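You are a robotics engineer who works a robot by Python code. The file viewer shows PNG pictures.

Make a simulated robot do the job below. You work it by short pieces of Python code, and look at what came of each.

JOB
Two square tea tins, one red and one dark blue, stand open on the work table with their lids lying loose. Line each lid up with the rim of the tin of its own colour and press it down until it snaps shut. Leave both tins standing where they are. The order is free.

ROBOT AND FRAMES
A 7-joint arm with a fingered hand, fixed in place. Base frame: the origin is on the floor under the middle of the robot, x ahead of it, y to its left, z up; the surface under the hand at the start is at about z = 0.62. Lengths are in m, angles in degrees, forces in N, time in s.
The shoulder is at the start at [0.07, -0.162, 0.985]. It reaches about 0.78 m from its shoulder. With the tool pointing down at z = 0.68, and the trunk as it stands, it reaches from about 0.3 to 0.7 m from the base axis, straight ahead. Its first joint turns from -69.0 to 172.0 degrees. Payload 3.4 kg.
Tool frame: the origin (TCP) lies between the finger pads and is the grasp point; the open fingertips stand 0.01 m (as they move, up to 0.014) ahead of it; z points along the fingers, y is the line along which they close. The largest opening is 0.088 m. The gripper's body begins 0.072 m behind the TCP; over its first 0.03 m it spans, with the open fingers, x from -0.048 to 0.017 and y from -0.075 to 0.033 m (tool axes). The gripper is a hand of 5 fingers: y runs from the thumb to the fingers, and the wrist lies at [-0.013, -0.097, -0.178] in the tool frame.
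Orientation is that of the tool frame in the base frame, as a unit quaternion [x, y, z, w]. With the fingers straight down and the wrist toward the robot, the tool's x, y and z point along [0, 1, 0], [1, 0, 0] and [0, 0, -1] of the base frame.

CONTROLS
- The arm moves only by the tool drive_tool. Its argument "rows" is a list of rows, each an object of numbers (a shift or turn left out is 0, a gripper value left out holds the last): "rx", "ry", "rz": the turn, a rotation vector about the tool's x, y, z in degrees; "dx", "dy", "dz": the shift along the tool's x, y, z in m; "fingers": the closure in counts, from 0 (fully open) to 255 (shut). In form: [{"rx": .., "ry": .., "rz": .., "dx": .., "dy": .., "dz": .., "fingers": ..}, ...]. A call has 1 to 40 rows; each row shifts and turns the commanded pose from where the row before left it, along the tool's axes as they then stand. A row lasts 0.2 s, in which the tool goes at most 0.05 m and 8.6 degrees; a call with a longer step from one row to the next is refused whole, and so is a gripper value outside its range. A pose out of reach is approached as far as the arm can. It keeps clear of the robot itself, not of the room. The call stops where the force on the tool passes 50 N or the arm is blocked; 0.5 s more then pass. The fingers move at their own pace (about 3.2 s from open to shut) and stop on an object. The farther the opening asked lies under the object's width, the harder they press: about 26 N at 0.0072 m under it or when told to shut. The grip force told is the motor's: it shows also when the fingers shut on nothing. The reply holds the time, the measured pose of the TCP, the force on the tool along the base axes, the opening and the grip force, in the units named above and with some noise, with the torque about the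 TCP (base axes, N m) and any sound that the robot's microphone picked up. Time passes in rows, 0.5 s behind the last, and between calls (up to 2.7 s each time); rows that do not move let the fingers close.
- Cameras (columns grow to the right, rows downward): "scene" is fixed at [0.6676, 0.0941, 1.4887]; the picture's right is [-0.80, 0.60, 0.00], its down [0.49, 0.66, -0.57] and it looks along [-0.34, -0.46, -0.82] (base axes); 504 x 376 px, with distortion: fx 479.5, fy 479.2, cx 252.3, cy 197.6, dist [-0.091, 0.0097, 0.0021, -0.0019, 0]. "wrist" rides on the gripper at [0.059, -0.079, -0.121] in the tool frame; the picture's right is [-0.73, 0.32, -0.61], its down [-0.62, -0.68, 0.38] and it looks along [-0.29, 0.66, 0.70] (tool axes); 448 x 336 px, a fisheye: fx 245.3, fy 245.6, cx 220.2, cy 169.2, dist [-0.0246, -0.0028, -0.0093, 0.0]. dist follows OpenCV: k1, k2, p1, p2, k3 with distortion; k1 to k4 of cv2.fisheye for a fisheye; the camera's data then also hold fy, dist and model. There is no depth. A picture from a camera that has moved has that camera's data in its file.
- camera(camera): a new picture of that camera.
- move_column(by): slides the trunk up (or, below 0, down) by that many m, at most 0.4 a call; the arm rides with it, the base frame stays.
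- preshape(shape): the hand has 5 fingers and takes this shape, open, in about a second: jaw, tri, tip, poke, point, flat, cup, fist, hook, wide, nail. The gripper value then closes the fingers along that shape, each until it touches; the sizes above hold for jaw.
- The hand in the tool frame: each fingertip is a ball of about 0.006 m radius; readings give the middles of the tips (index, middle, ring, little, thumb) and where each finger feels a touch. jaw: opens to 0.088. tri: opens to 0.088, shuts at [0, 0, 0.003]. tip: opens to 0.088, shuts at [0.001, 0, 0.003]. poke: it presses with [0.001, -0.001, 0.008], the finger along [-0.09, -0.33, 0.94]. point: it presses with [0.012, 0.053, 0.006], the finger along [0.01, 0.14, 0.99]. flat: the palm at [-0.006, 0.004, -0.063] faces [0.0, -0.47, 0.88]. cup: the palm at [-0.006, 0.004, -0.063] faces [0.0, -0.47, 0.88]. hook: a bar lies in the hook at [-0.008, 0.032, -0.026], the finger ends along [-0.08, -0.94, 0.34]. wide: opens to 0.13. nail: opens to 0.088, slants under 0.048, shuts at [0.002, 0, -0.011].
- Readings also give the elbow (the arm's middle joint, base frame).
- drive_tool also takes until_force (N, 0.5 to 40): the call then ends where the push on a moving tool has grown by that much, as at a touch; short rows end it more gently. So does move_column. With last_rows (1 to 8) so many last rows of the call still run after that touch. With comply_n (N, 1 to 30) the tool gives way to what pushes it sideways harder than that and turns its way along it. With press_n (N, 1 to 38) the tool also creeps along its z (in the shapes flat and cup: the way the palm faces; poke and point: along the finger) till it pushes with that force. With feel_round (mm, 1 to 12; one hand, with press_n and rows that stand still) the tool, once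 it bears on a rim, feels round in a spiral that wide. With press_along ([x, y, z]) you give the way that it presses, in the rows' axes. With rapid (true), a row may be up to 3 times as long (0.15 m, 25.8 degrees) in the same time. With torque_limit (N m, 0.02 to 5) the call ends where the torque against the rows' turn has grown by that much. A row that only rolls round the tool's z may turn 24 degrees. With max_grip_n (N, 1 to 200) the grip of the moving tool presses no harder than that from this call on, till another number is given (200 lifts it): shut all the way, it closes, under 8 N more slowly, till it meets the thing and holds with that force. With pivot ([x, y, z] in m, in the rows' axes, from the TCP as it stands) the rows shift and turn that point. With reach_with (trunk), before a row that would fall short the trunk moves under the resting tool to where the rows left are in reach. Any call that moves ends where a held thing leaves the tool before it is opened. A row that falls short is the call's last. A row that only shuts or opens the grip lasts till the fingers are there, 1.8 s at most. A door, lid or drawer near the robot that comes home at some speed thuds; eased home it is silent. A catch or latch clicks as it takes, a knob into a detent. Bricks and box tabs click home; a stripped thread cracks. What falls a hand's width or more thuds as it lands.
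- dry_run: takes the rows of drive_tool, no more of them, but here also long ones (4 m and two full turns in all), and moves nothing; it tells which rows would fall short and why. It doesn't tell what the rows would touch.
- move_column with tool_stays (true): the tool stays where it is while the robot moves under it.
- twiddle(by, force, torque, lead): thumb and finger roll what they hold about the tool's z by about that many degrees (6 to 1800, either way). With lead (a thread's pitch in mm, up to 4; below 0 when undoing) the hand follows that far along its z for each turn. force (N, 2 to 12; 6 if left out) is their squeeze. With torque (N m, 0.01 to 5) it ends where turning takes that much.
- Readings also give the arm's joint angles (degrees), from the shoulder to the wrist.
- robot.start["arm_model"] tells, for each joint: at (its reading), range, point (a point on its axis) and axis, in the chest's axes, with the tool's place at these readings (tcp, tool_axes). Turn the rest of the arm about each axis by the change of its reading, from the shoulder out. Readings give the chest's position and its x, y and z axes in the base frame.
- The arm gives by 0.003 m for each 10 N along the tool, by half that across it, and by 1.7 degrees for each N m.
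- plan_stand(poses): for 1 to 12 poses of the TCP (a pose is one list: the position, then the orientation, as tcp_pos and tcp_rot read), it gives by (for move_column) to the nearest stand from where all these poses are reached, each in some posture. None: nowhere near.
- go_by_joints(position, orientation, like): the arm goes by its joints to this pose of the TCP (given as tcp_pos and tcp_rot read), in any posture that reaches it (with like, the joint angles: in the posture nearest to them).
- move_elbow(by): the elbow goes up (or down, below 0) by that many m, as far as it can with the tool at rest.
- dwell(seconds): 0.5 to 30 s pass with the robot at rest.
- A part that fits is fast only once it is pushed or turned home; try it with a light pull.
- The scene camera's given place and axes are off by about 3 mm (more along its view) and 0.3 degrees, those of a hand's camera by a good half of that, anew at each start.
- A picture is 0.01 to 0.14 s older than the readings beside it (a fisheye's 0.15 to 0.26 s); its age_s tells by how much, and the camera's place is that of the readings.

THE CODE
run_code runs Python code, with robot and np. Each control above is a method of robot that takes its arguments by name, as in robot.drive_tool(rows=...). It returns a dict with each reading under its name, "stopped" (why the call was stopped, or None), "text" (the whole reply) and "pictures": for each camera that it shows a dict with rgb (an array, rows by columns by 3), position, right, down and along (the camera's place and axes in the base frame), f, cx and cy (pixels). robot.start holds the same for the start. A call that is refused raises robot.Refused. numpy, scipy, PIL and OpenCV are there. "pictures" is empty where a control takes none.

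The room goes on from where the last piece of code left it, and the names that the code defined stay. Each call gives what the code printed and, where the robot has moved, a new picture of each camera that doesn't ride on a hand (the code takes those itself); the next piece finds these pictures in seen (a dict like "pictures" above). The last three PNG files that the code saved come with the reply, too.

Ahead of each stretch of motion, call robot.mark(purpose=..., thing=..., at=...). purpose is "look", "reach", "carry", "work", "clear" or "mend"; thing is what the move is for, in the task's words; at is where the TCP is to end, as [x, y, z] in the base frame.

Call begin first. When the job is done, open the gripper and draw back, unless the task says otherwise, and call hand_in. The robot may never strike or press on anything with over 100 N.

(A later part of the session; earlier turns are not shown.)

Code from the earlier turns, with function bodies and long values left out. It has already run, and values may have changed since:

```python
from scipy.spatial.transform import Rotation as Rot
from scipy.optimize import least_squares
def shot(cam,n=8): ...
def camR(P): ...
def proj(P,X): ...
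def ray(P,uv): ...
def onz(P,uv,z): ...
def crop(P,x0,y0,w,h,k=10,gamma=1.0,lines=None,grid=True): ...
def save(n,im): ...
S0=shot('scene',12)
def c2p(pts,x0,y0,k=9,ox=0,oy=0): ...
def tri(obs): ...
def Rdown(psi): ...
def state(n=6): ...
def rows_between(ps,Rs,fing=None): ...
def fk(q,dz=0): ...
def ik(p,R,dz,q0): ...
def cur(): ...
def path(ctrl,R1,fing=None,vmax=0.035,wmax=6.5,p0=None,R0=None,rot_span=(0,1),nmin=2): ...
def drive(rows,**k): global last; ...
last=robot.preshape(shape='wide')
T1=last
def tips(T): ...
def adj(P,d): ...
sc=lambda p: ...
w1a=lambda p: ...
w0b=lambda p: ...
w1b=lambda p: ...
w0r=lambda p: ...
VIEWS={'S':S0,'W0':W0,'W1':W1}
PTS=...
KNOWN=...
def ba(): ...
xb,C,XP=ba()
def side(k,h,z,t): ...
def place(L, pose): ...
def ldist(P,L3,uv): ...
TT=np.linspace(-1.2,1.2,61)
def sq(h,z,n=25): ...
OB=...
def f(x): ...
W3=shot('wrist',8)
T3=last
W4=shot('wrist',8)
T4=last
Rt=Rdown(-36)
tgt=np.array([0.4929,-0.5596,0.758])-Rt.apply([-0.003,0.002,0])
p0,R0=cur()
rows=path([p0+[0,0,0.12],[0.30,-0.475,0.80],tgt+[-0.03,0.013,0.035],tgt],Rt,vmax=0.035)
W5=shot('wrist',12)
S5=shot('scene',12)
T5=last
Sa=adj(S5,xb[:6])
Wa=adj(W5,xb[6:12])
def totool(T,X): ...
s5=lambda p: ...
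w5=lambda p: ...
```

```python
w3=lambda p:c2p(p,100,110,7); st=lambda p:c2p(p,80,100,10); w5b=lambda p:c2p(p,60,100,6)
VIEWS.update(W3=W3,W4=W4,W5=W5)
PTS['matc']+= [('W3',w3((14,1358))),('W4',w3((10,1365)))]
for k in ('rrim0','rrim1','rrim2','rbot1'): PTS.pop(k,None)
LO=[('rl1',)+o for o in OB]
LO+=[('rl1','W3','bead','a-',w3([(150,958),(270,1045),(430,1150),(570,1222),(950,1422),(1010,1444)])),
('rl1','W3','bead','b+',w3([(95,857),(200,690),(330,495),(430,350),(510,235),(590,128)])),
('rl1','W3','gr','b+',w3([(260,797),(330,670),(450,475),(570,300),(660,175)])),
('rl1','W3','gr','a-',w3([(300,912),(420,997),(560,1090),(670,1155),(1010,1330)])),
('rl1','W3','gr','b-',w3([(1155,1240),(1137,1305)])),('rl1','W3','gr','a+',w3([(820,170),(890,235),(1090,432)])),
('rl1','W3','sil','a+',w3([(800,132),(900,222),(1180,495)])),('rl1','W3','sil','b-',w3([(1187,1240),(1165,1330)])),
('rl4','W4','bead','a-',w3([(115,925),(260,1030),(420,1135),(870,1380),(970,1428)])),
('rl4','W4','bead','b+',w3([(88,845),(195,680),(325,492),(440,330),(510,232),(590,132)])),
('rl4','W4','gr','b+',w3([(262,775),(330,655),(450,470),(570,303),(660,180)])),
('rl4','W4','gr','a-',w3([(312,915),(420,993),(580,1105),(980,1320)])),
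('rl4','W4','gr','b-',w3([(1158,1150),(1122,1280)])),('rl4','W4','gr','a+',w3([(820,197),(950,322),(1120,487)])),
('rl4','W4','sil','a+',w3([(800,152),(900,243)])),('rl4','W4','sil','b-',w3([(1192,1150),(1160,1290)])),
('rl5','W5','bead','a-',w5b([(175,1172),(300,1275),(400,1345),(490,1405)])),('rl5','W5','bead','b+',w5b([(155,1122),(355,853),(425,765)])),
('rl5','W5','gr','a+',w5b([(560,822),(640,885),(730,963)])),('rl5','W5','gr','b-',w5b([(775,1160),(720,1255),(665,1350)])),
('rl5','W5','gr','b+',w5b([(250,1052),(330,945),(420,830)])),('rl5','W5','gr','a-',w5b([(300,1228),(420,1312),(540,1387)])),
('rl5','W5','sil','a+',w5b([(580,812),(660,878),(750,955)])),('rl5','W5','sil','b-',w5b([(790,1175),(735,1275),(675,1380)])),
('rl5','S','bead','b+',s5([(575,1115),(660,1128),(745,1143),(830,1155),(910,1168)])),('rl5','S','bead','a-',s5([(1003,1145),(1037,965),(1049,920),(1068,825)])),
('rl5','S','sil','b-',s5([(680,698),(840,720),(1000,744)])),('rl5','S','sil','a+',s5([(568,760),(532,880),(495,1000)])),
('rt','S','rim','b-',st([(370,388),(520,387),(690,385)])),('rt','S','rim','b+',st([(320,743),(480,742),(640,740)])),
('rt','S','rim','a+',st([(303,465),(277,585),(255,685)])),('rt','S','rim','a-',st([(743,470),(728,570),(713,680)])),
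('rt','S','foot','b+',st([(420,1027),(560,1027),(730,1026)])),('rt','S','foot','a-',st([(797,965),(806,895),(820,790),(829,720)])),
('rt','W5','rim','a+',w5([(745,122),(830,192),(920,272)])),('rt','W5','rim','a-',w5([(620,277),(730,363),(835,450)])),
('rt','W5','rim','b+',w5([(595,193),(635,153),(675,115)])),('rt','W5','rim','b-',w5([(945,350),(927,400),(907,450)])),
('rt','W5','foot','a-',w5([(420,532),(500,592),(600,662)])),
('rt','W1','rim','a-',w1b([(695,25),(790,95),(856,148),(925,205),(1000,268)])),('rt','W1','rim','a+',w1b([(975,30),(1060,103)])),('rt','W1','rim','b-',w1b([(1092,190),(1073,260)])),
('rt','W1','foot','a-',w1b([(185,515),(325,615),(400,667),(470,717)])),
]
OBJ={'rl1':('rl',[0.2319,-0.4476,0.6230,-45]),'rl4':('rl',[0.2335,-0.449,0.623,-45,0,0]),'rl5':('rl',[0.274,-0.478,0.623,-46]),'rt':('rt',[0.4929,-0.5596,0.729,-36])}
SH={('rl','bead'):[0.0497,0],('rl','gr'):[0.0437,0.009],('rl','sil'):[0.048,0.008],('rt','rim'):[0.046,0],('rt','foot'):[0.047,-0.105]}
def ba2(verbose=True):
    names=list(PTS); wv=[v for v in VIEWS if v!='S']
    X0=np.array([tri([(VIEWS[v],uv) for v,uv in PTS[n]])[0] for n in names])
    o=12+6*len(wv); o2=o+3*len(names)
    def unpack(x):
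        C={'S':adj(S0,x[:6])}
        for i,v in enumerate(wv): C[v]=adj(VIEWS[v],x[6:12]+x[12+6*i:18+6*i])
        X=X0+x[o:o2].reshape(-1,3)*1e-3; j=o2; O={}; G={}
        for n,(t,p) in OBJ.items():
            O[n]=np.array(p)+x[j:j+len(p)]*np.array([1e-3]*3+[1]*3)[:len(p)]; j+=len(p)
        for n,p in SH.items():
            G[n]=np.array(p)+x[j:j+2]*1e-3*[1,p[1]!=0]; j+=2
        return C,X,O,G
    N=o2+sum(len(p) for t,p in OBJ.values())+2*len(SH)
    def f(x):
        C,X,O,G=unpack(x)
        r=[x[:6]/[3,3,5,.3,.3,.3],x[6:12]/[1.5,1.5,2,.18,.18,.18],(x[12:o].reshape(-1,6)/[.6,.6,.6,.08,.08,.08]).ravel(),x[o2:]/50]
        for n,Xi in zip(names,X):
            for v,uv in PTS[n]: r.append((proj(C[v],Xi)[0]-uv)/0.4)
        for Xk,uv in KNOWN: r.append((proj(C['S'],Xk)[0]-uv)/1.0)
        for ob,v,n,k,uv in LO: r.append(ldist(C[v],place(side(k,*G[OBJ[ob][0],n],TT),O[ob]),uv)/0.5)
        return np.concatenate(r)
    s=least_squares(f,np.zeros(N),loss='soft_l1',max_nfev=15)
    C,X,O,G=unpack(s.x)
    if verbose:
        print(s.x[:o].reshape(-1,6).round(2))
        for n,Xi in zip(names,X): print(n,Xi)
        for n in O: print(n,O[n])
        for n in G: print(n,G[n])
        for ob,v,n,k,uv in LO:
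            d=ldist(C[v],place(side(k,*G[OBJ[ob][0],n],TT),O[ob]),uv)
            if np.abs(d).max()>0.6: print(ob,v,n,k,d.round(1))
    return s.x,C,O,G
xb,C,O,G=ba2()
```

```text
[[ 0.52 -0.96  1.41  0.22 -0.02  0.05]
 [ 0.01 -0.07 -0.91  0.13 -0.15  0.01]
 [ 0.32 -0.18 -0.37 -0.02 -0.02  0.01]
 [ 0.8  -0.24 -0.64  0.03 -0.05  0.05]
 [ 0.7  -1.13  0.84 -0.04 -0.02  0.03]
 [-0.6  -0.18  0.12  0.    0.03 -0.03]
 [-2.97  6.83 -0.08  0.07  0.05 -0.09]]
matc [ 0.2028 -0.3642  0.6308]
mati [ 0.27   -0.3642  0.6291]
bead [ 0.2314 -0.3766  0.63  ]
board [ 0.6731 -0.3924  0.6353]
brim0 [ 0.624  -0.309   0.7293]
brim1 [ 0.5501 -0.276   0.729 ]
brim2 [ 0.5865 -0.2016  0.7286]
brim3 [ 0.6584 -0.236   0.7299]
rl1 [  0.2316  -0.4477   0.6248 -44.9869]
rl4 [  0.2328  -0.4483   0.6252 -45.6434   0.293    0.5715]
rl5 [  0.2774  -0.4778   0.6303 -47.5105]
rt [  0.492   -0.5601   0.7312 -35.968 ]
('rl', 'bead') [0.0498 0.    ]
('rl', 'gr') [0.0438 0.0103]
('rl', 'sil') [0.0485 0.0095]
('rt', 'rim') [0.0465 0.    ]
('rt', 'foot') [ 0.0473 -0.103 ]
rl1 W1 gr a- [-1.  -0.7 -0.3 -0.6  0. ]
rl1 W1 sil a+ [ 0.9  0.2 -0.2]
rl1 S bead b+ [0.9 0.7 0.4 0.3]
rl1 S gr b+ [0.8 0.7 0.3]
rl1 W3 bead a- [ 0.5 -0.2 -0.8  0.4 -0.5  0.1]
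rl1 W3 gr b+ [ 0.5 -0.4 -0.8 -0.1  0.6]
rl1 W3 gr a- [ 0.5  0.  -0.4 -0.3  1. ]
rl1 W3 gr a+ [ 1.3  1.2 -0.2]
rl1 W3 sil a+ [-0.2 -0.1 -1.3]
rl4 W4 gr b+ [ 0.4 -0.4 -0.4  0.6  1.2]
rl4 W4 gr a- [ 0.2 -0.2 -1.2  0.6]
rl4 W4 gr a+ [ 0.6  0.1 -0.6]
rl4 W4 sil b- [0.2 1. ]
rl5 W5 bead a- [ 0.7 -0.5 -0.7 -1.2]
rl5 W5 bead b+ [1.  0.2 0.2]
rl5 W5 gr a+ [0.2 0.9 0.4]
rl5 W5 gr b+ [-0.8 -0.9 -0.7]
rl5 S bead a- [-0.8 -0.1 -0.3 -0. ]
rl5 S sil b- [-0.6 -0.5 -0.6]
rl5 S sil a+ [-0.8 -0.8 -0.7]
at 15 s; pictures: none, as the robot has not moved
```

```python
import inspect
LOOSE={'W5':15}
def ba2(verbose=True,ztab=None):
    names=list(PTS); wv=[v for v in VIEWS if v!='S']
    X0=np.array([tri([(VIEWS[v],uv) for v,uv in PTS[n]])[0] for n in names])
    o=12+6*len(wv); o2=o+3*len(names); lw=np.array([LOOSE.get(v,1) for v in wv])[:,None]
    def unpack(x):
        C={'S':adj(S0,x[:6])}
        for i,v in enumerate(wv): C[v]=adj(VIEWS[v],x[6:12]+x[12+6*i:18+6*i])
        X=X0+x[o:o2].reshape(-1,3)*1e-3; j=o2; O={}; G={}
        for n,(t,p) in OBJ.items():
            O[n]=np.array(p)+x[j:j+len(p)]*np.array([1e-3]*3+[1]*3)[:len(p)]; j+=len(p)
        for n,p in SH.items():
            G[n]=np.array(p)+x[j:j+2]*1e-3*[1,p[1]!=0]; j+=2
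        return C,X,O,G
    N=o2+sum(len(p) for t,p in OBJ.values())+2*len(SH)
    rob=lambda r: np.sign(r)*np.sqrt(2*(np.sqrt(1+r*r)-1)+1e-18)
    def f(x):
        C,X,O,G=unpack(x)
        r=[x[:6]/[3,3,5,.3,.3,.3],x[6:12]/[1.5,1.5,2,.18,.18,.18],(x[12:o].reshape(-1,6)/[.6,.6,.6,.08,.08,.08]/lw).ravel(),x[o2:]/50]
        if ztab: r.append([(X[names.index('matc'),2]-ztab)/0.0015])
        for n,Xi in zip(names,X):
            for v,uv in PTS[n]: r.append((proj(C[v],Xi)[0]-uv)/0.5)
        for Xk,uv in KNOWN: r.append((proj(C['S'],Xk)[0]-uv)/1.0)
        for ob,v,n,k,uv in LO: r.append(ldist(C[v],place(side(k,*G[OBJ[ob][0],n],TT),O[ob]),uv)/0.6)
        return np.concatenate(r)
    s=least_squares(f,np.zeros(N),method='lm',max_nfev=N*8)
    C,X,O,G=unpack(s.x)
    if verbose:
        print(s.cost); print(s.x[:o].reshape(-1,6).round(2))
        for n,Xi in zip(names,X): print(n,Xi)
        for n in O: print(n,O[n])
        for n in G: print(n,G[n])
        for ob,v,n,k,uv in LO:
            d=ldist(C[v],place(side(k,*G[OBJ[ob][0],n],TT),O[ob]),uv)
            if np.abs(d).max()>1: print(ob,v,n,k,d.round(1))
    return s.x,C,O,G
xb,C,O,G=ba2(ztab=0.620)
print([robot.camera(camera='wrist')['pictures']['wrist']['age_s'] for _ in range(5)])
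```

```text
51.110580895208585
[[ 0.2  -0.57  0.51  0.29 -0.06  0.04]
 [-0.5   0.19  1.02  0.09 -0.12  0.14]
 [-0.01  0.02 -0.05  0.    0.    0.01]
 [ 0.16  0.55 -0.31  0.04 -0.01  0.02]
 [ 0.28 -0.54  0.73 -0.03 -0.03  0.01]
 [-0.49 -0.04 -0.27  0.    0.02 -0.01]
 [-5.68  8.83 -1.14 -0.03 -0.12 -0.78]]
matc [ 0.2016 -0.366   0.6208]
mati [ 0.2702 -0.3648  0.6244]
bead [ 0.2314 -0.3777  0.623 ]
board [ 0.6742 -0.3926  0.6316]
brim0 [ 0.6247 -0.3089  0.7264]
brim1 [ 0.5506 -0.276   0.7262]
brim2 [ 0.587  -0.2014  0.7255]
brim3 [ 0.6592 -0.2359  0.7268]
rl1 [  0.2315  -0.4471   0.6245 -44.9076]
rl4 [  0.2328  -0.4478   0.6258 -45.5437   0.4004   0.7203]
rl5 [  0.2781  -0.4745   0.6304 -47.8791]
rt [  0.4922  -0.5604   0.7282 -36.2565]
('rl', 'bead') [0.0494 0.    ]
('rl', 'gr') [0.0434 0.0097]
('rl', 'sil') [0.0484 0.0085]
('rt', 'rim') [0.0468 0.    ]
('rt', 'foot') [ 0.0476 -0.1031]
rl1 W3 gr a- [ 0.4  0.  -0.4 -0.2  1.1]
rl1 W3 gr a+ [ 1.1  1.  -0.4]
rl1 W3 sil a+ [-0.2 -0.1 -1.3]
rl4 W4 gr b+ [ 0.4 -0.5 -0.5  0.5  1.1]
rl4 W4 gr a- [ 0.2 -0.1 -1.   0.8]
rl5 W5 bead a- [ 0.8 -0.4 -0.6 -1.1]
rl5 W5 bead b+ [1.2 0.4 0.4]
[0.23, 0.23, 0.23, 0.23, 0.23]
at 15 s; pictures: none, as the robot has not moved
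```

```python
W6=shot('wrist',8); S6=shot('scene',8)
print(W6['position'],W5['position'])
L=[(place(sq(*G['rl','bead']),O['rl5']),(0,255,0)),(place(sq(*G['rt','rim']),O['rt']),(0,255,255)),(place(sq(*G['rt','foot']),O['rt']),(0,255,255))]
save('w.png',crop(adj(W6,xb[6:12]),60,20,260,316,5,0.8,L))
print(np.abs(S6['rgb']-S5['rgb'])[135:190,205:275].max(),np.abs(W6['rgb']-W5['rgb']).max())
save('s.png',np.hstack([crop(adj(S,xb[:6]),175,85,100,105,8,0.7,L) for S in (S5,S6)]))
```

```text
[ 0.3059 -0.389   0.8867] [ 0.3059 -0.389   0.8867]
1.3333333333333286 5.458333333333343
at 15 s; pictures: w.png, s.png
```

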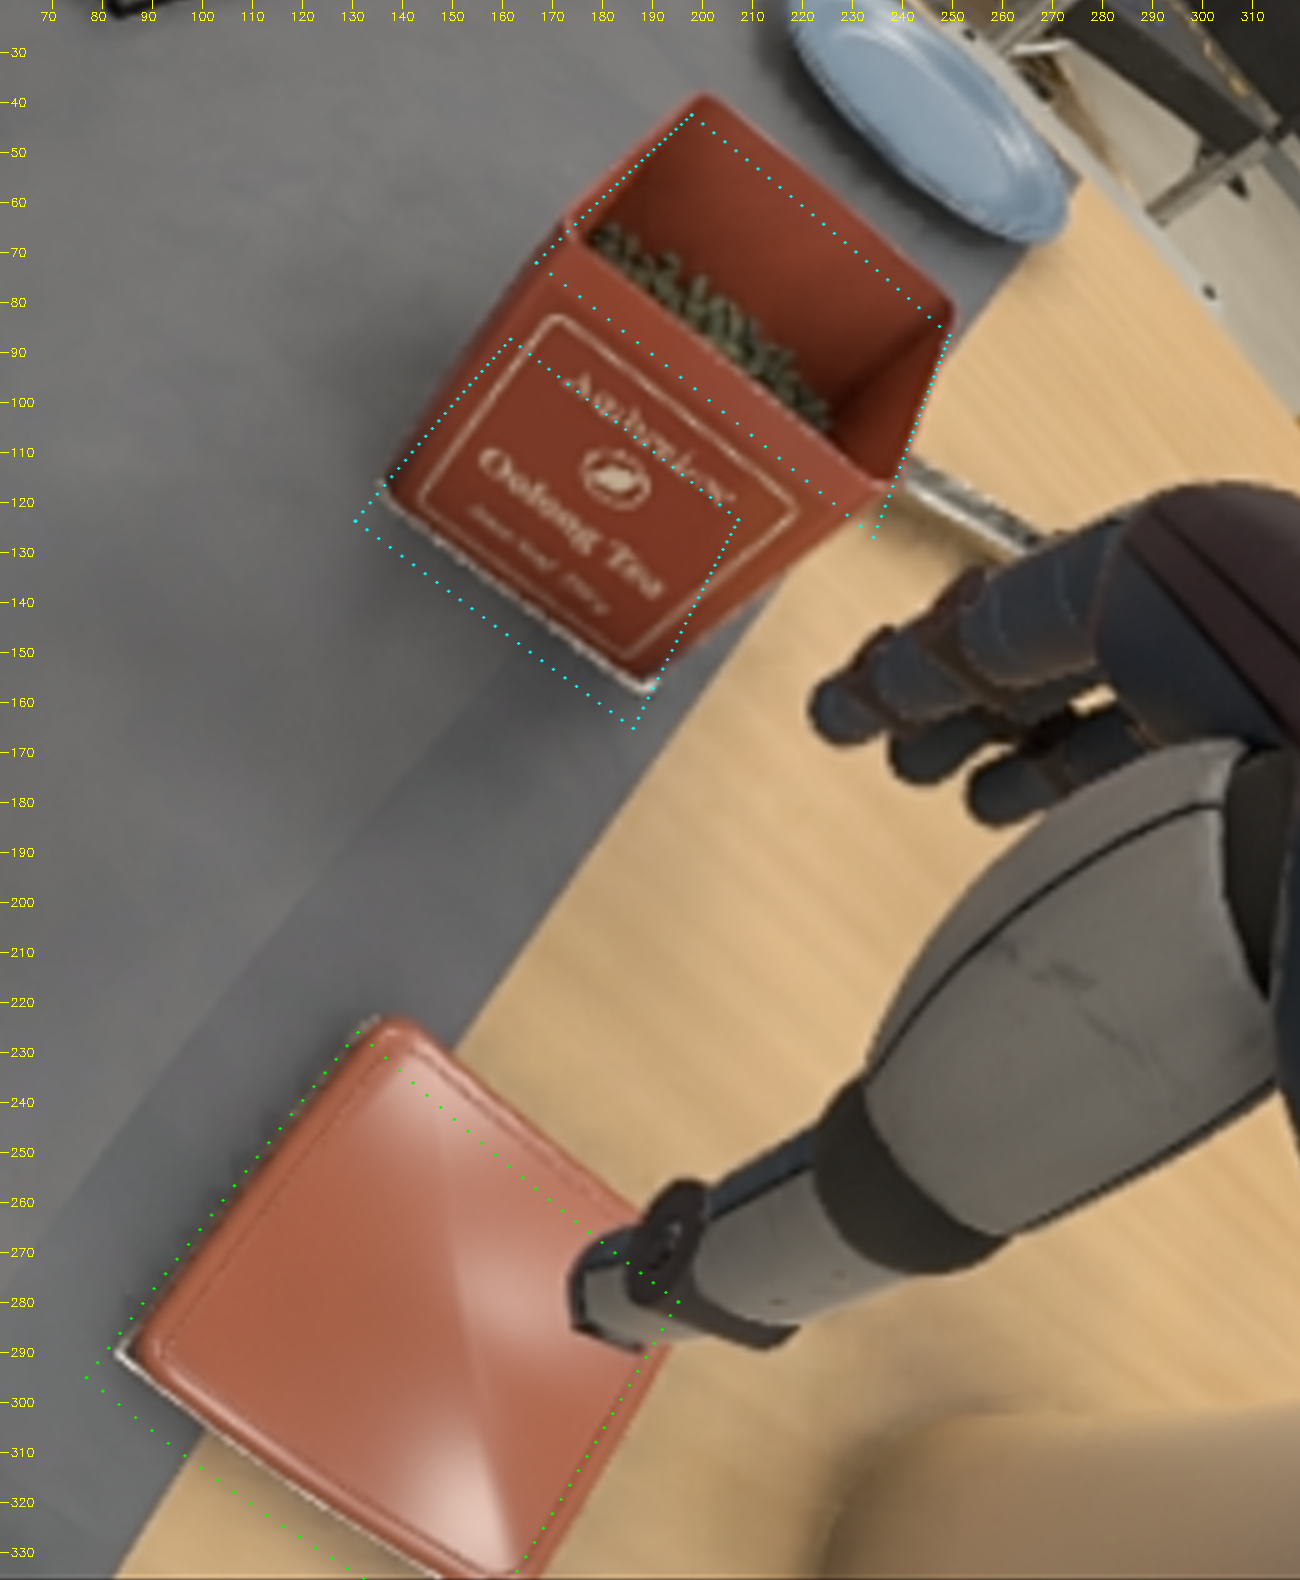

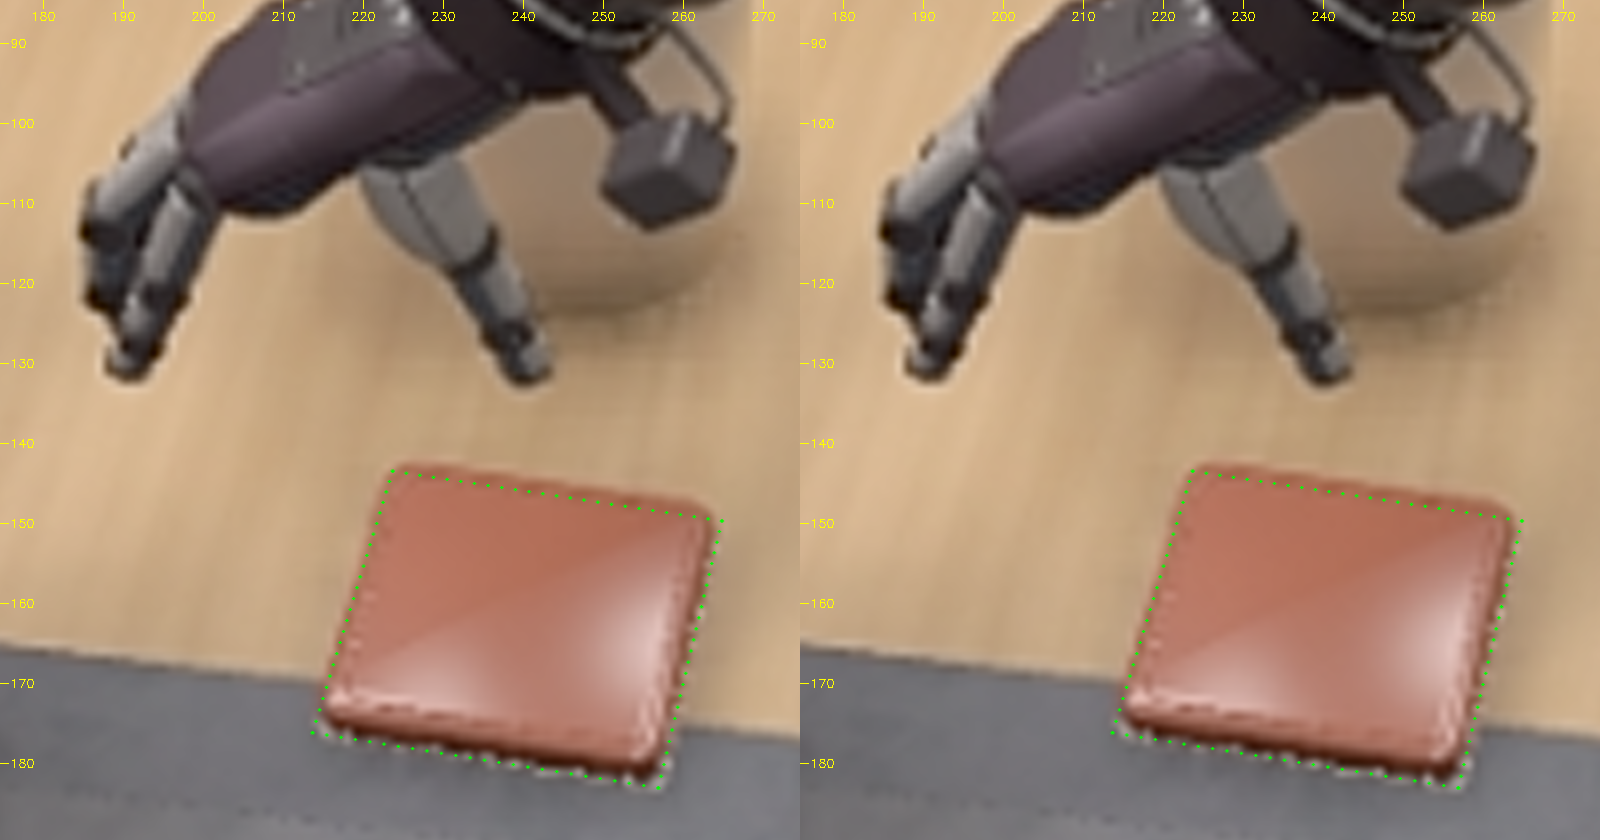

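```python
Rg=Rdown(-47.6)*Rot.from_euler('x',-1,degrees=True)
g=np.array([0.2754,-0.4784,0])-Rdown(-47.6).apply([-0.003,0,0])
robot.mark(purpose='mend',thing='red lid',at=[g[0],g[1],0.623])
rows=path([g+[0,0,0.72],g+[0,0,0.640]],Rg,fing=34,vmax=0.03)+[dict()]
drive(rows)
W7=shot('wrist',8); T7=last
from scipy.ndimage import map_coordinates,gaussian_filter1d
def lidlines(t,pose): return [(place(sq(*G[t,'bead']),pose),(0,255,0)),(place(sq(*G[t,'gr']),pose),(0,255,255)),(place(sq(*G[t,'sil']),pose),(255,255,0))]
save('w.png',crop(adj(W7,xb[6:12]),85,110,200,220,6,0.8,lidlines('rl',np.array([0.2754,-0.4784,0.6245,-47.6]))))
print(g)
```

```text
time_s: 17.2
tcp_pos: [0.2773, -0.476, 0.6424]
tcp_rot: [0.931, 0.364, 0.0, 0.006]
ft_force: [-0.2, -0.1, 0.5]
wrist_torque: [0.0, 0.01, -0.03]
opening: 0.1069
finger_force: 0.0
shape: wide
fingertips: [[0.0044, 0.0601, -0.0035], [-0.01, 0.0617, -0.0045], [-0.0233, 0.0614, -0.0077], [-0.0374, 0.0591, -0.0256], [-0.0001, -0.063, -0.0062]]
joint angles: [-25.4, 25.6, 23.0, 89.9, 9.6, -43.5, 38.3]
elbow: [-0.024, -0.3009, 0.9046]
joints allow a turn about the tool's z of: [160.0, -40.0]
trunk travel left (down, up): [-0.651, 0.289]
chest position: [-0.0013, -0.0021, 1.1653]
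chest axes: [[1.0, 0.0, 0.0005], [0.0, 1.0, 0.0021], [-0.0005, -0.0021, 1.0]]
[ 0.2776 -0.4764  0.    ]
at 17 s; pictures: scene, w.png
```

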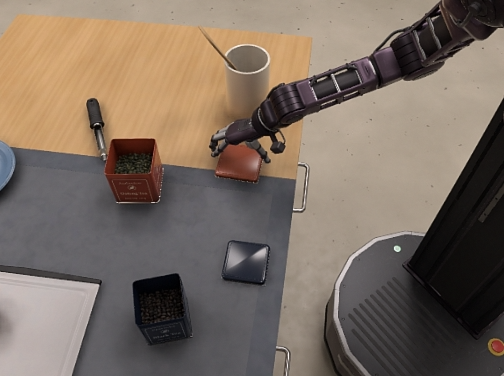

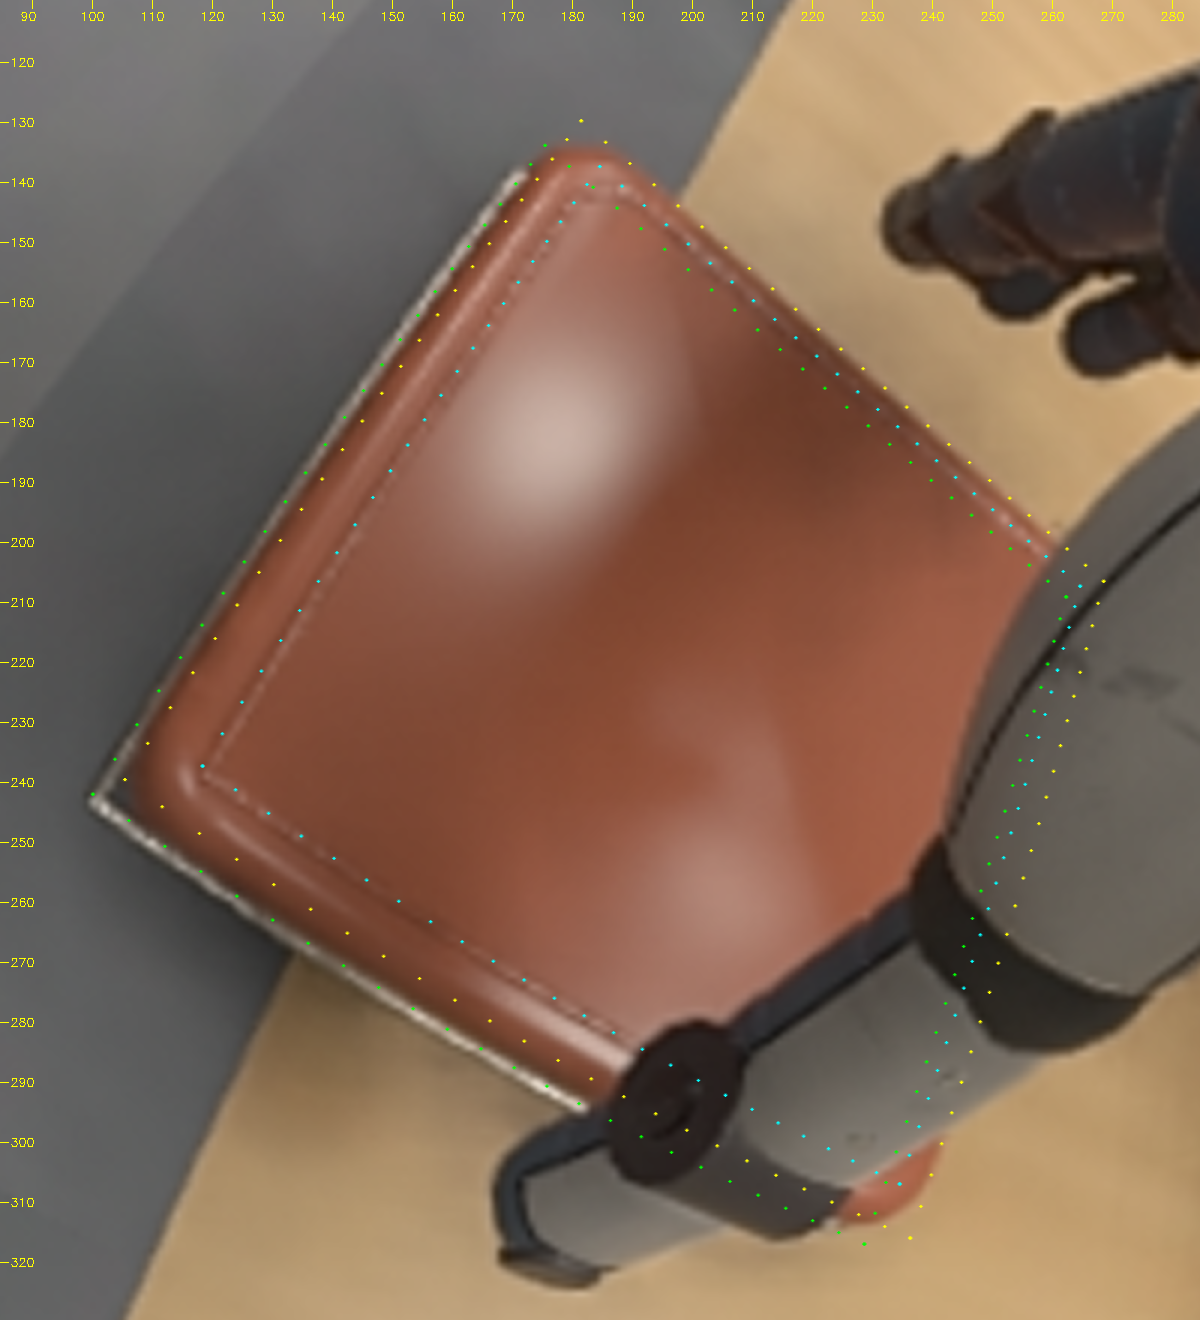

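```python
robot.mark(purpose='mend',thing='red lid',at=[g[0],g[1],0.623])
p0,R0=cur()
rows=path([[p0[0],p0[1],0.6228]],R0,fing=24,vmax=0.008)
rows+=[dict(fingers=50),dict(fingers=80),dict(),dict()]
drive(rows,max_grip_n=6)
W8=shot('wrist',8); T8=last
save('w.png',crop(adj(W8,xb[6:12]),100,110,190,220,7,0.7,lidlines('rl',np.array([0.2754,-0.4784,0.6245,-47.6]))))
```

```text
time_s: 20.4
tcp_pos: [0.2769, -0.4768, 0.625]
tcp_rot: [0.931, 0.364, 0.002, 0.009]
ft_force: [-0.3, 0.0, 4.0]
mean force: [-0.04, -0.21, 2.43]
wrist_torque: [-0.02, -0.04, -0.01]
opening: 0.0969
finger_force: 6.3
shape: wide
fingertips: [[0.0046, 0.0551, -0.0006], [-0.0097, 0.055, 0.0003], [-0.0226, 0.0539, 0.0], [-0.0361, 0.0477, -0.0161], [0.001, -0.0553, 0.0007]]
touch: [[0.0052, 0.0502, -0.0038], [-0.0077, 0.0549, 0.0041], [-0.0233, 0.0508, -0.0002], -, [0.0007, -0.0518, -0.0035]]
joint angles: [-23.5, 24.9, 22.0, 85.1, 8.5, -39.8, 37.9]
elbow: [-0.0164, -0.3042, 0.8995]
joints allow a turn about the tool's z of: [140.0, -40.0]
trunk travel left (down, up): [-0.651, 0.289]
chest position: [-0.0008, -0.0017, 1.1656]
chest axes: [[1.0, 0.0, 0.0008], [0.0, 1.0, 0.0015], [-0.0008, -0.0015, 1.0]]
at 20 s; pictures: scene, w.png
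```

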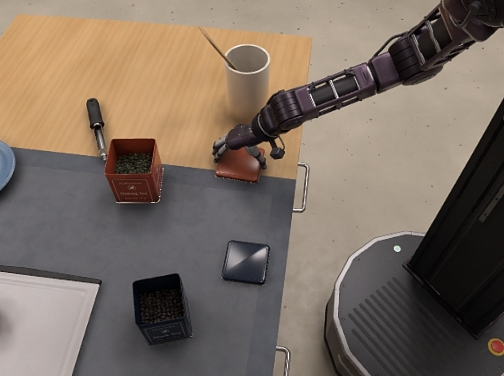

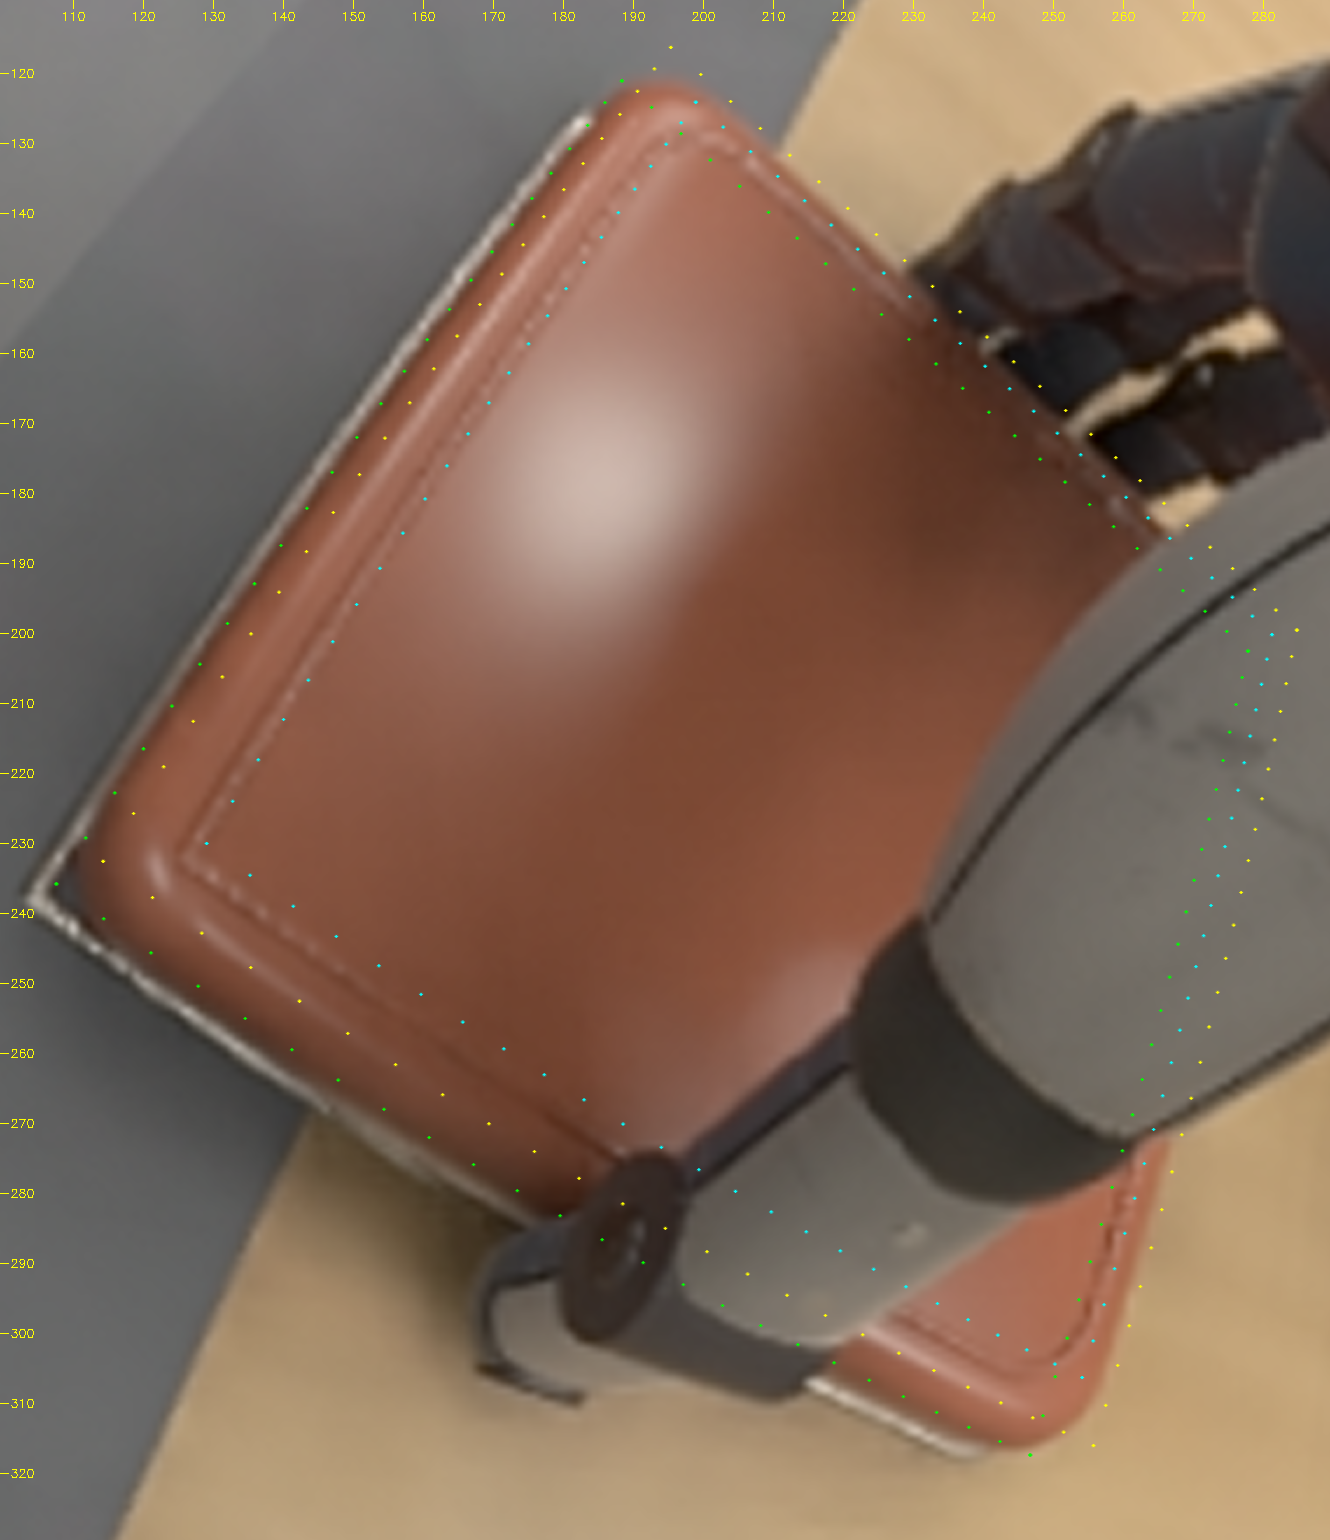

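```python
robot.mark(purpose='carry',thing='red lid',at=[0.494,-0.558,0.75])
p0,R0=cur()
drive(path([p0+[0,0,0.027]],R0,vmax=0.010)+[dict()])
W9=shot('wrist',8); T9=last
a=crop(W8,100,110,190,220,6,0.7); b=crop(W9,100,110,190,220,6,0.7)
save('w.png',b); c=np.dstack([a[...,1],b[...,1],b[...,1]]); save('a.png',c)
```

```text
time_s: 21.7
tcp_pos: [0.2761, -0.4761, 0.65]
tcp_rot: [0.931, 0.364, 0.0, 0.008]
ft_force: [-0.3, -0.6, 0.0]
wrist_torque: [-0.01, 0.03, 0.0]
opening: 0.0969
finger_force: 6.6
shape: wide
fingertips: [[0.0051, 0.0535, 0.0006], [-0.009, 0.0536, 0.001], [-0.0226, 0.0539, 0.0], [-0.0361, 0.0477, -0.0161], [0.0001, -0.0557, -0.0017]]
touch: [[0.0047, 0.0492, -0.0029], [-0.009, 0.0504, 0.0001], [-0.0234, 0.0503, -0.0011], -, [0.0002, -0.0505, -0.0028]]
joint angles: [-26.0, 25.7, 23.5, 91.5, 10.0, -44.7, 38.2]
elbow: [-0.0231, -0.305, 0.9083]
joints allow a turn about the tool's z of: [160.0, -40.0]
trunk travel left (down, up): [-0.651, 0.289]
chest position: [-0.0006, -0.0025, 1.1651]
chest axes: [[1.0, 0.0, 0.0005], [0.0, 1.0, 0.0021], [-0.0005, -0.0021, 1.0]]
at 22 s; pictures: scene, w.png, a.png
```

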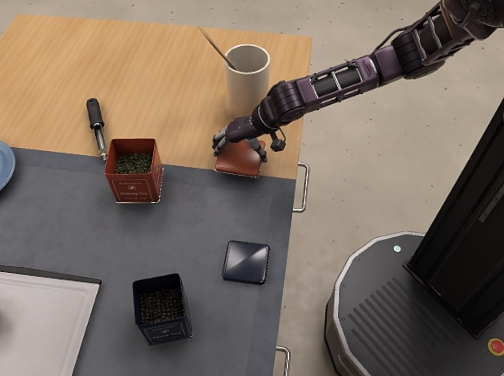

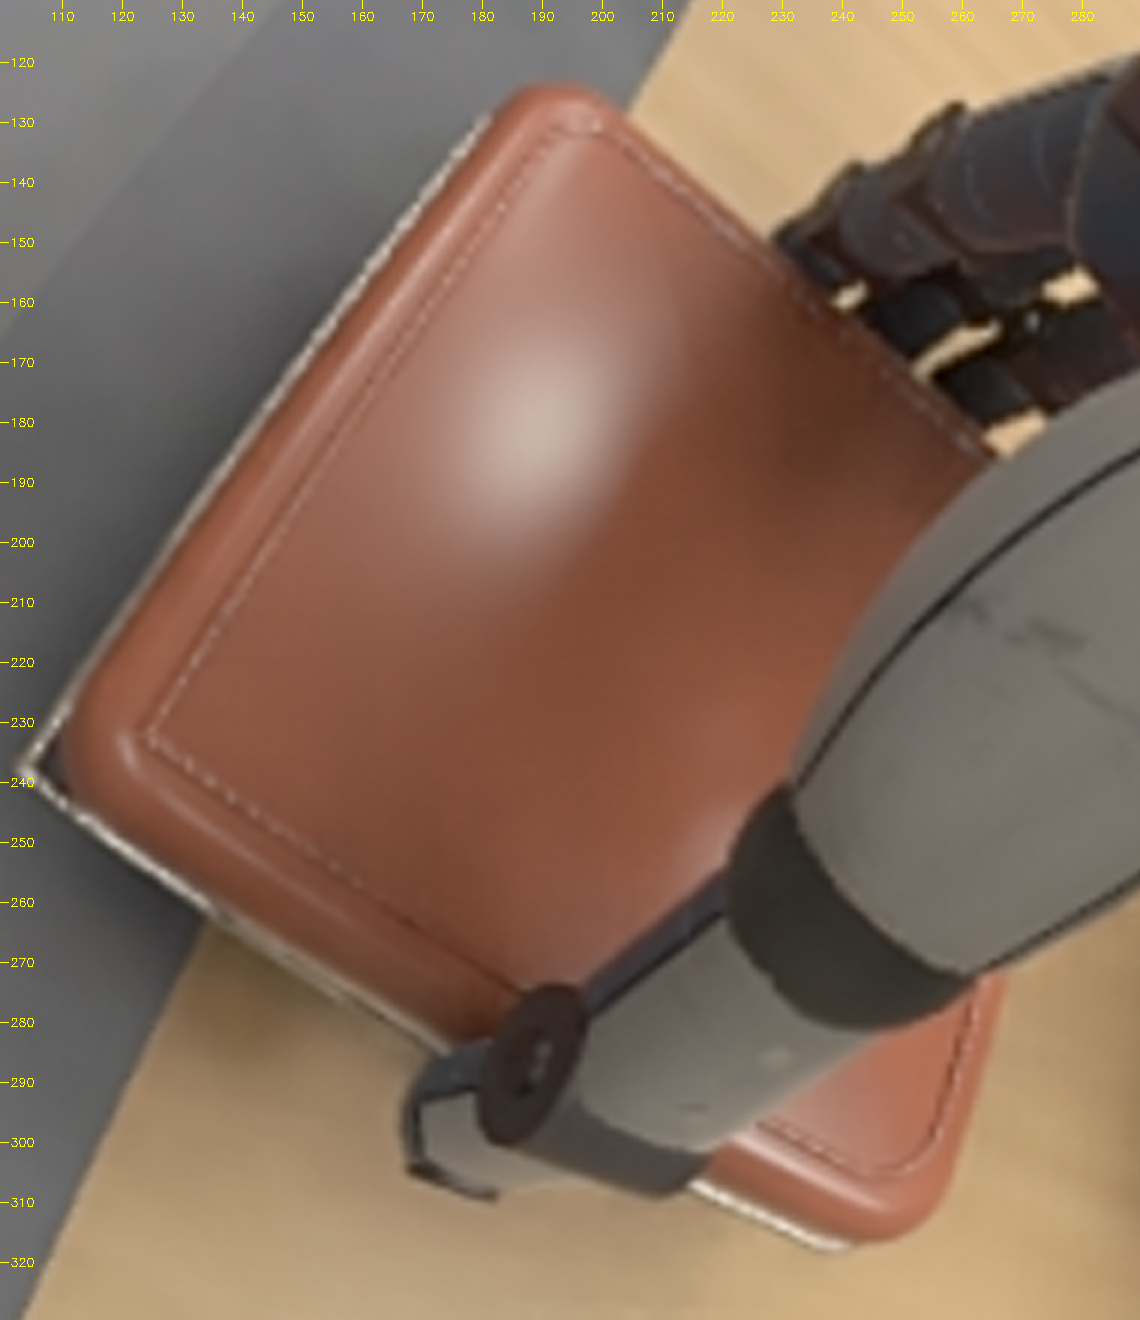

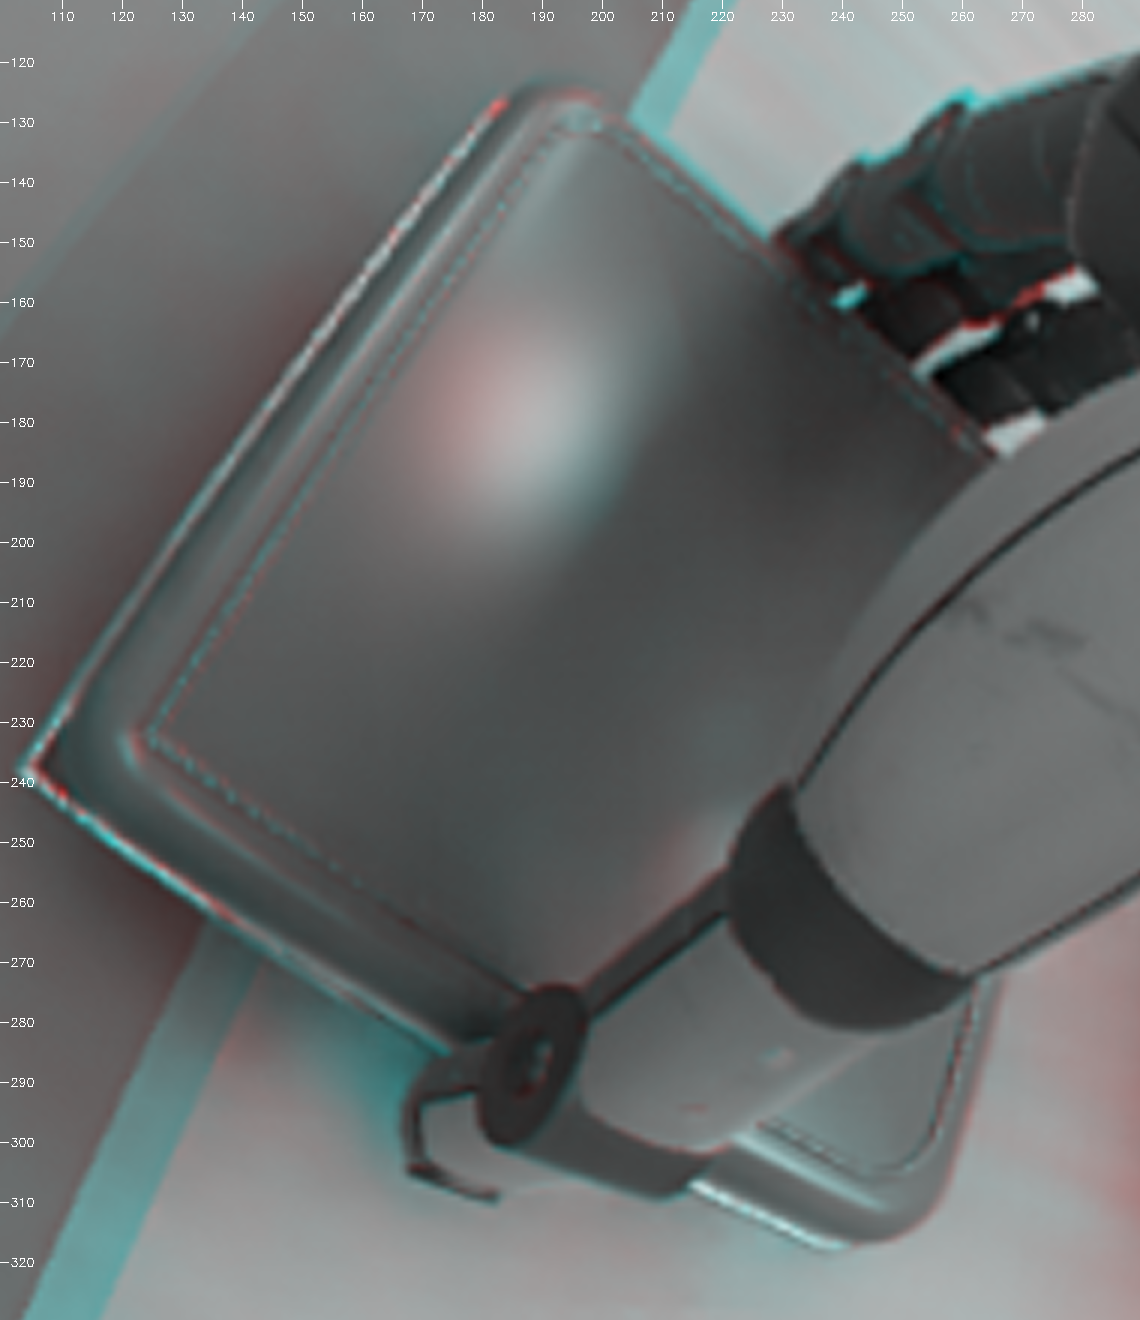

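```python
def detect(P,L3f,ts,kind,rad=3):
    out=[]; im=P['rgb']; s=np.arange(-rad-3,rad+3.01,0.1)
    for t in ts:
        prof=0
        c=proj(P,L3f(t+np.linspace(-0.05,0.05,7))); d=c[-1]-c[0]; d/=np.linalg.norm(d); n=np.array([-d[1],d[0]])
        if not(2<c[3][0]<im.shape[1]-3 and 2<c[3][1]<im.shape[0]-3): continue
        q=c[:,None,:]+s[None,:,None]*n
        pr=np.stack([map_coordinates(im[...,k],[q[...,1],q[...,0]],order=1,mode='nearest').mean(0) for k in range(3)],1)
        if kind=='ridge': sco=-gaussian_filter1d(pr.mean(1),7,order=2,mode='nearest')
        elif kind=='step': sco=np.abs(gaussian_filter1d(pr@[.3,.59,.11],6,order=1,mode='nearest'))
        m=np.abs(s)<=rad; i=np.argmax(np.where(m,sco,-1e9))
        if abs(s[i])<rad-0.15: out.append(c[3]+s[i]*n)
    return np.array(out)
def fitpose(views,t,pose0,free,sig=None,it=3,rad=4,show=False):
    pose=np.array(list(pose0)+[0]*(6-len(pose0)),float); pr=pose.copy(); sc_=np.array([1e-3]*3+[1]*3)
    for _ in range(it):
        obs=[]
        for P,E in views:
            for n,k,ts,kind in E:
                uv=detect(P,lambda tt:place(side(k,*G[t,n],tt),pose),ts,kind,rad if P['model']=='fisheye' else min(rad,2))
                if len(uv): obs.append((P,n,k,uv))
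        def mk(x): p=pose.copy(); p[free]+=x*sc_[free]; return p
        def f(x):
            p=mk(x); r=[ldist(P,place(side(k,*G[t,n],TT),p),uv)/0.3 for P,n,k,uv in obs]
            if sig is not None: r.append((p-pr)/sc_/sig)
            return np.concatenate(r)
        s=least_squares(f,np.zeros(len(free)),loss='soft_l1'); pose=mk(s.x); rad=max(2,rad-1)
    if show:
        for P,n,k,uv in obs: print(n,k,ldist(P,place(side(k,*G[t,n],TT),pose),uv).round(1))
    return pose
ls=np.linspace
EL=[('bead','a-',np.r_[ls(0.3,0.9,7),ls(-0.7,-0.4,4)],'ridge'),('bead','b+',ls(-0.9,0.7,12),'ridge'),('sil','a+',np.r_[ls(0.3,0.72,6),-0.5],'step'),('sil','b-',ls(-0.75,-0.45,5),'step')]
base=[0.2754,-0.4784,0.6245,-47.6]
q8=fitpose([(adj(W8,xb[6:12]),EL)],'rl',base,[0,1,2,3,4,5],show=True); print(q8)
q8l=fitpose([(adj(W8,xb[6:12]),EL)],'rl',base,[0,1,2,3],show=True); print(q8l)
q9=fitpose([(adj(W9,xb[6:12]),EL)],'rl',q8+[0,0,0.025,0,0,0],[0,1,2,3,4,5],show=True); print(q9)
q3=fitpose([(adj(W3,xb[6:12]),EL)],'rl',O['rl1'],[0,1,2,3,4,5]); print(q3)
q4=fitpose([(adj(W4,xb[6:12]),EL)],'rl',O['rl4'],[0,1,2,3,4,5]); print(q4)
for W,T,q in ((W8,T8,q8),(W9,T9,q9)): print(totool(T,W['position']),totool(T,q[:3]))
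```

```text
bead a- [ 1.   0.5 -0.1 -0.1 -0.1 -0.1 -0.   0.2  0.1 -0.1 -0.6]
bead b+ [ 0.3 -0.  -0.  -0.1 -0.1 -0.  -0.  -0.  -0.  -0.   0.1  0.1]
sil a+ [ 0.   0.   0.  -0.1 -0. ]
sil b- [-0.1  0.   0.   0.   0.1]
[  0.2746  -0.4759   0.6248 -47.6068   1.0698   0.3595]
bead a- [ 1.   0.5 -0.1 -0.1  0.1 -0.1 -0.  -0.1 -0.1 -0.3 -0.9]
bead b+ [ 0.6  0.3  0.1  0.   0.  -0.  -0.1 -0.1 -0.1 -0.1 -0.1 -0.1]
sil a+ [-1.6  0.5  0.6  0.6  0.6 -1.4 -0.3]
sil b- [-0.1  0.  -0.1 -0.1  0. ]
[  0.2746  -0.4762   0.6242 -47.7491   0.       0.    ]
bead a- [ 1.   0.9  0.6 -0.2 -0.3 -0.3 -0.1  0.  -0.1 -0.2  0. ]
bead b+ [ 0.4 -0.1 -0.  -0.1 -0.1  0.  -0.1  0.   0.   0.   0.   0.1]
sil a+ [-0.2  0.1  0.   0.   0.   0.  -0. ]
sil b- [-0.1  0.   0.   0.   0.1]
[  0.2747  -0.4767   0.6492 -48.0389  -1.3733   0.5453]
[  0.2307  -0.4461   0.625  -44.7072   0.8612   0.162 ]
[  0.2328  -0.4485   0.6257 -45.4507   0.8858   0.6049]
[ 0.0592 -0.079  -0.1203] [-0.0011 -0.0022  0.0002]
[ 0.0588 -0.0773 -0.1206] [-0.0015 -0.0005  0.0008]
at 22 s; pictures: none, as the robot has not moved
```

```python
def preview(rows):
    p,R=cur(); out=[]
    for r in rows:
        p=p+R.apply([r.get(k,0) for k in ('dx','dy','dz')]); R=R*Rot.from_rotvec([r.get(k,0) for k in ('rx','ry','rz')],degrees=True); out.append(p)
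    return np.array(out)
p0,R0=cur()
Rt=Rot.from_euler('z',-36.25+47.9,degrees=True)*R0
tgt=np.array([0.4922,-0.5604,0.743])-Rt.apply([-0.0013,-0.002,0.0007])
rows=path([p0+[0,0,0.09],[0.33,-0.497,0.80],tgt+[-0.015,0.006,0.04],tgt],Rt,vmax=0.035)+[dict()]
pv=preview(rows); d=np.linalg.norm(pv[:,:2]-tgt[:2],axis=1); print(np.c_[d,pv[:,2]].T)
assert (pv[(d<0.125)&(d>0.01),2]>0.752).all()
robot.mark(purpose='carry',thing='red lid',at=list(tgt))
drive(rows)
W10=shot('wrist',12); S10=shot('scene',12); T10=last
def tinlines(t,pose): return [(place(sq(*G[t,'rim']),pose),(0,255,255)),(place(sq(*G[t,'foot']),pose),(255,0,255))]
save('w.png',crop(adj(W10,xb[6:12]),50,100,240,236,6,0.7,tinlines('rt',O['rt']))); save('s.png',crop(adj(S10,xb[:6]),80,100,110,110,10,0.7,tinlines('rt',O['rt'])))
```

```text
[[0.2342 0.2333 0.2299 0.221  0.2039 0.1786 0.1478 0.1149 0.0829 0.0537 0.0293 0.0116 0.0022 0.     0.    ]
 [0.6546 0.6674 0.6868 0.7104 0.7342 0.7538 0.7668 0.7734 0.7746 0.7715 0.7651 0.7565 0.7477 0.7437 0.7437]]
time_s: 25.8
tcp_pos: [0.4954, -0.5623, 0.7428]
tcp_rot: [0.891, 0.454, 0.005, 0.006]
ft_force: [-0.3, -0.6, 0.3]
wrist_torque: [-0.01, -0.01, 0.01]
opening: 0.0976
finger_force: 6.2
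shape: wide
fingertips: [[0.0051, 0.0535, 0.0006], [-0.009, 0.0536, 0.001], [-0.0231, 0.0527, -0.0011], [-0.0361, 0.0477, -0.0161], [0.0001, -0.0557, -0.0017]]
touch: [[0.0045, 0.0495, -0.0026], [-0.0091, 0.0495, 0.001], [-0.0232, 0.0489, -0.0005], -, [-0.0004, -0.052, -0.0042]]
joint angles: [24.3, 44.0, 0.4, 48.8, 32.3, -45.7, 11.6]
elbow: [0.1853, -0.3774, 0.975]
joints allow a turn about the tool's z of: [60.0, -20.0]
trunk travel left (down, up): [-0.651, 0.289]
chest position: [0.0008, -0.0012, 1.1655]
chest axes: [[1.0, 0.0, -0.0004], [0.0, 1.0, 0.0025], [0.0004, -0.0025, 1.0]]
at 26 s; pictures: scene, w.png, s.png
```

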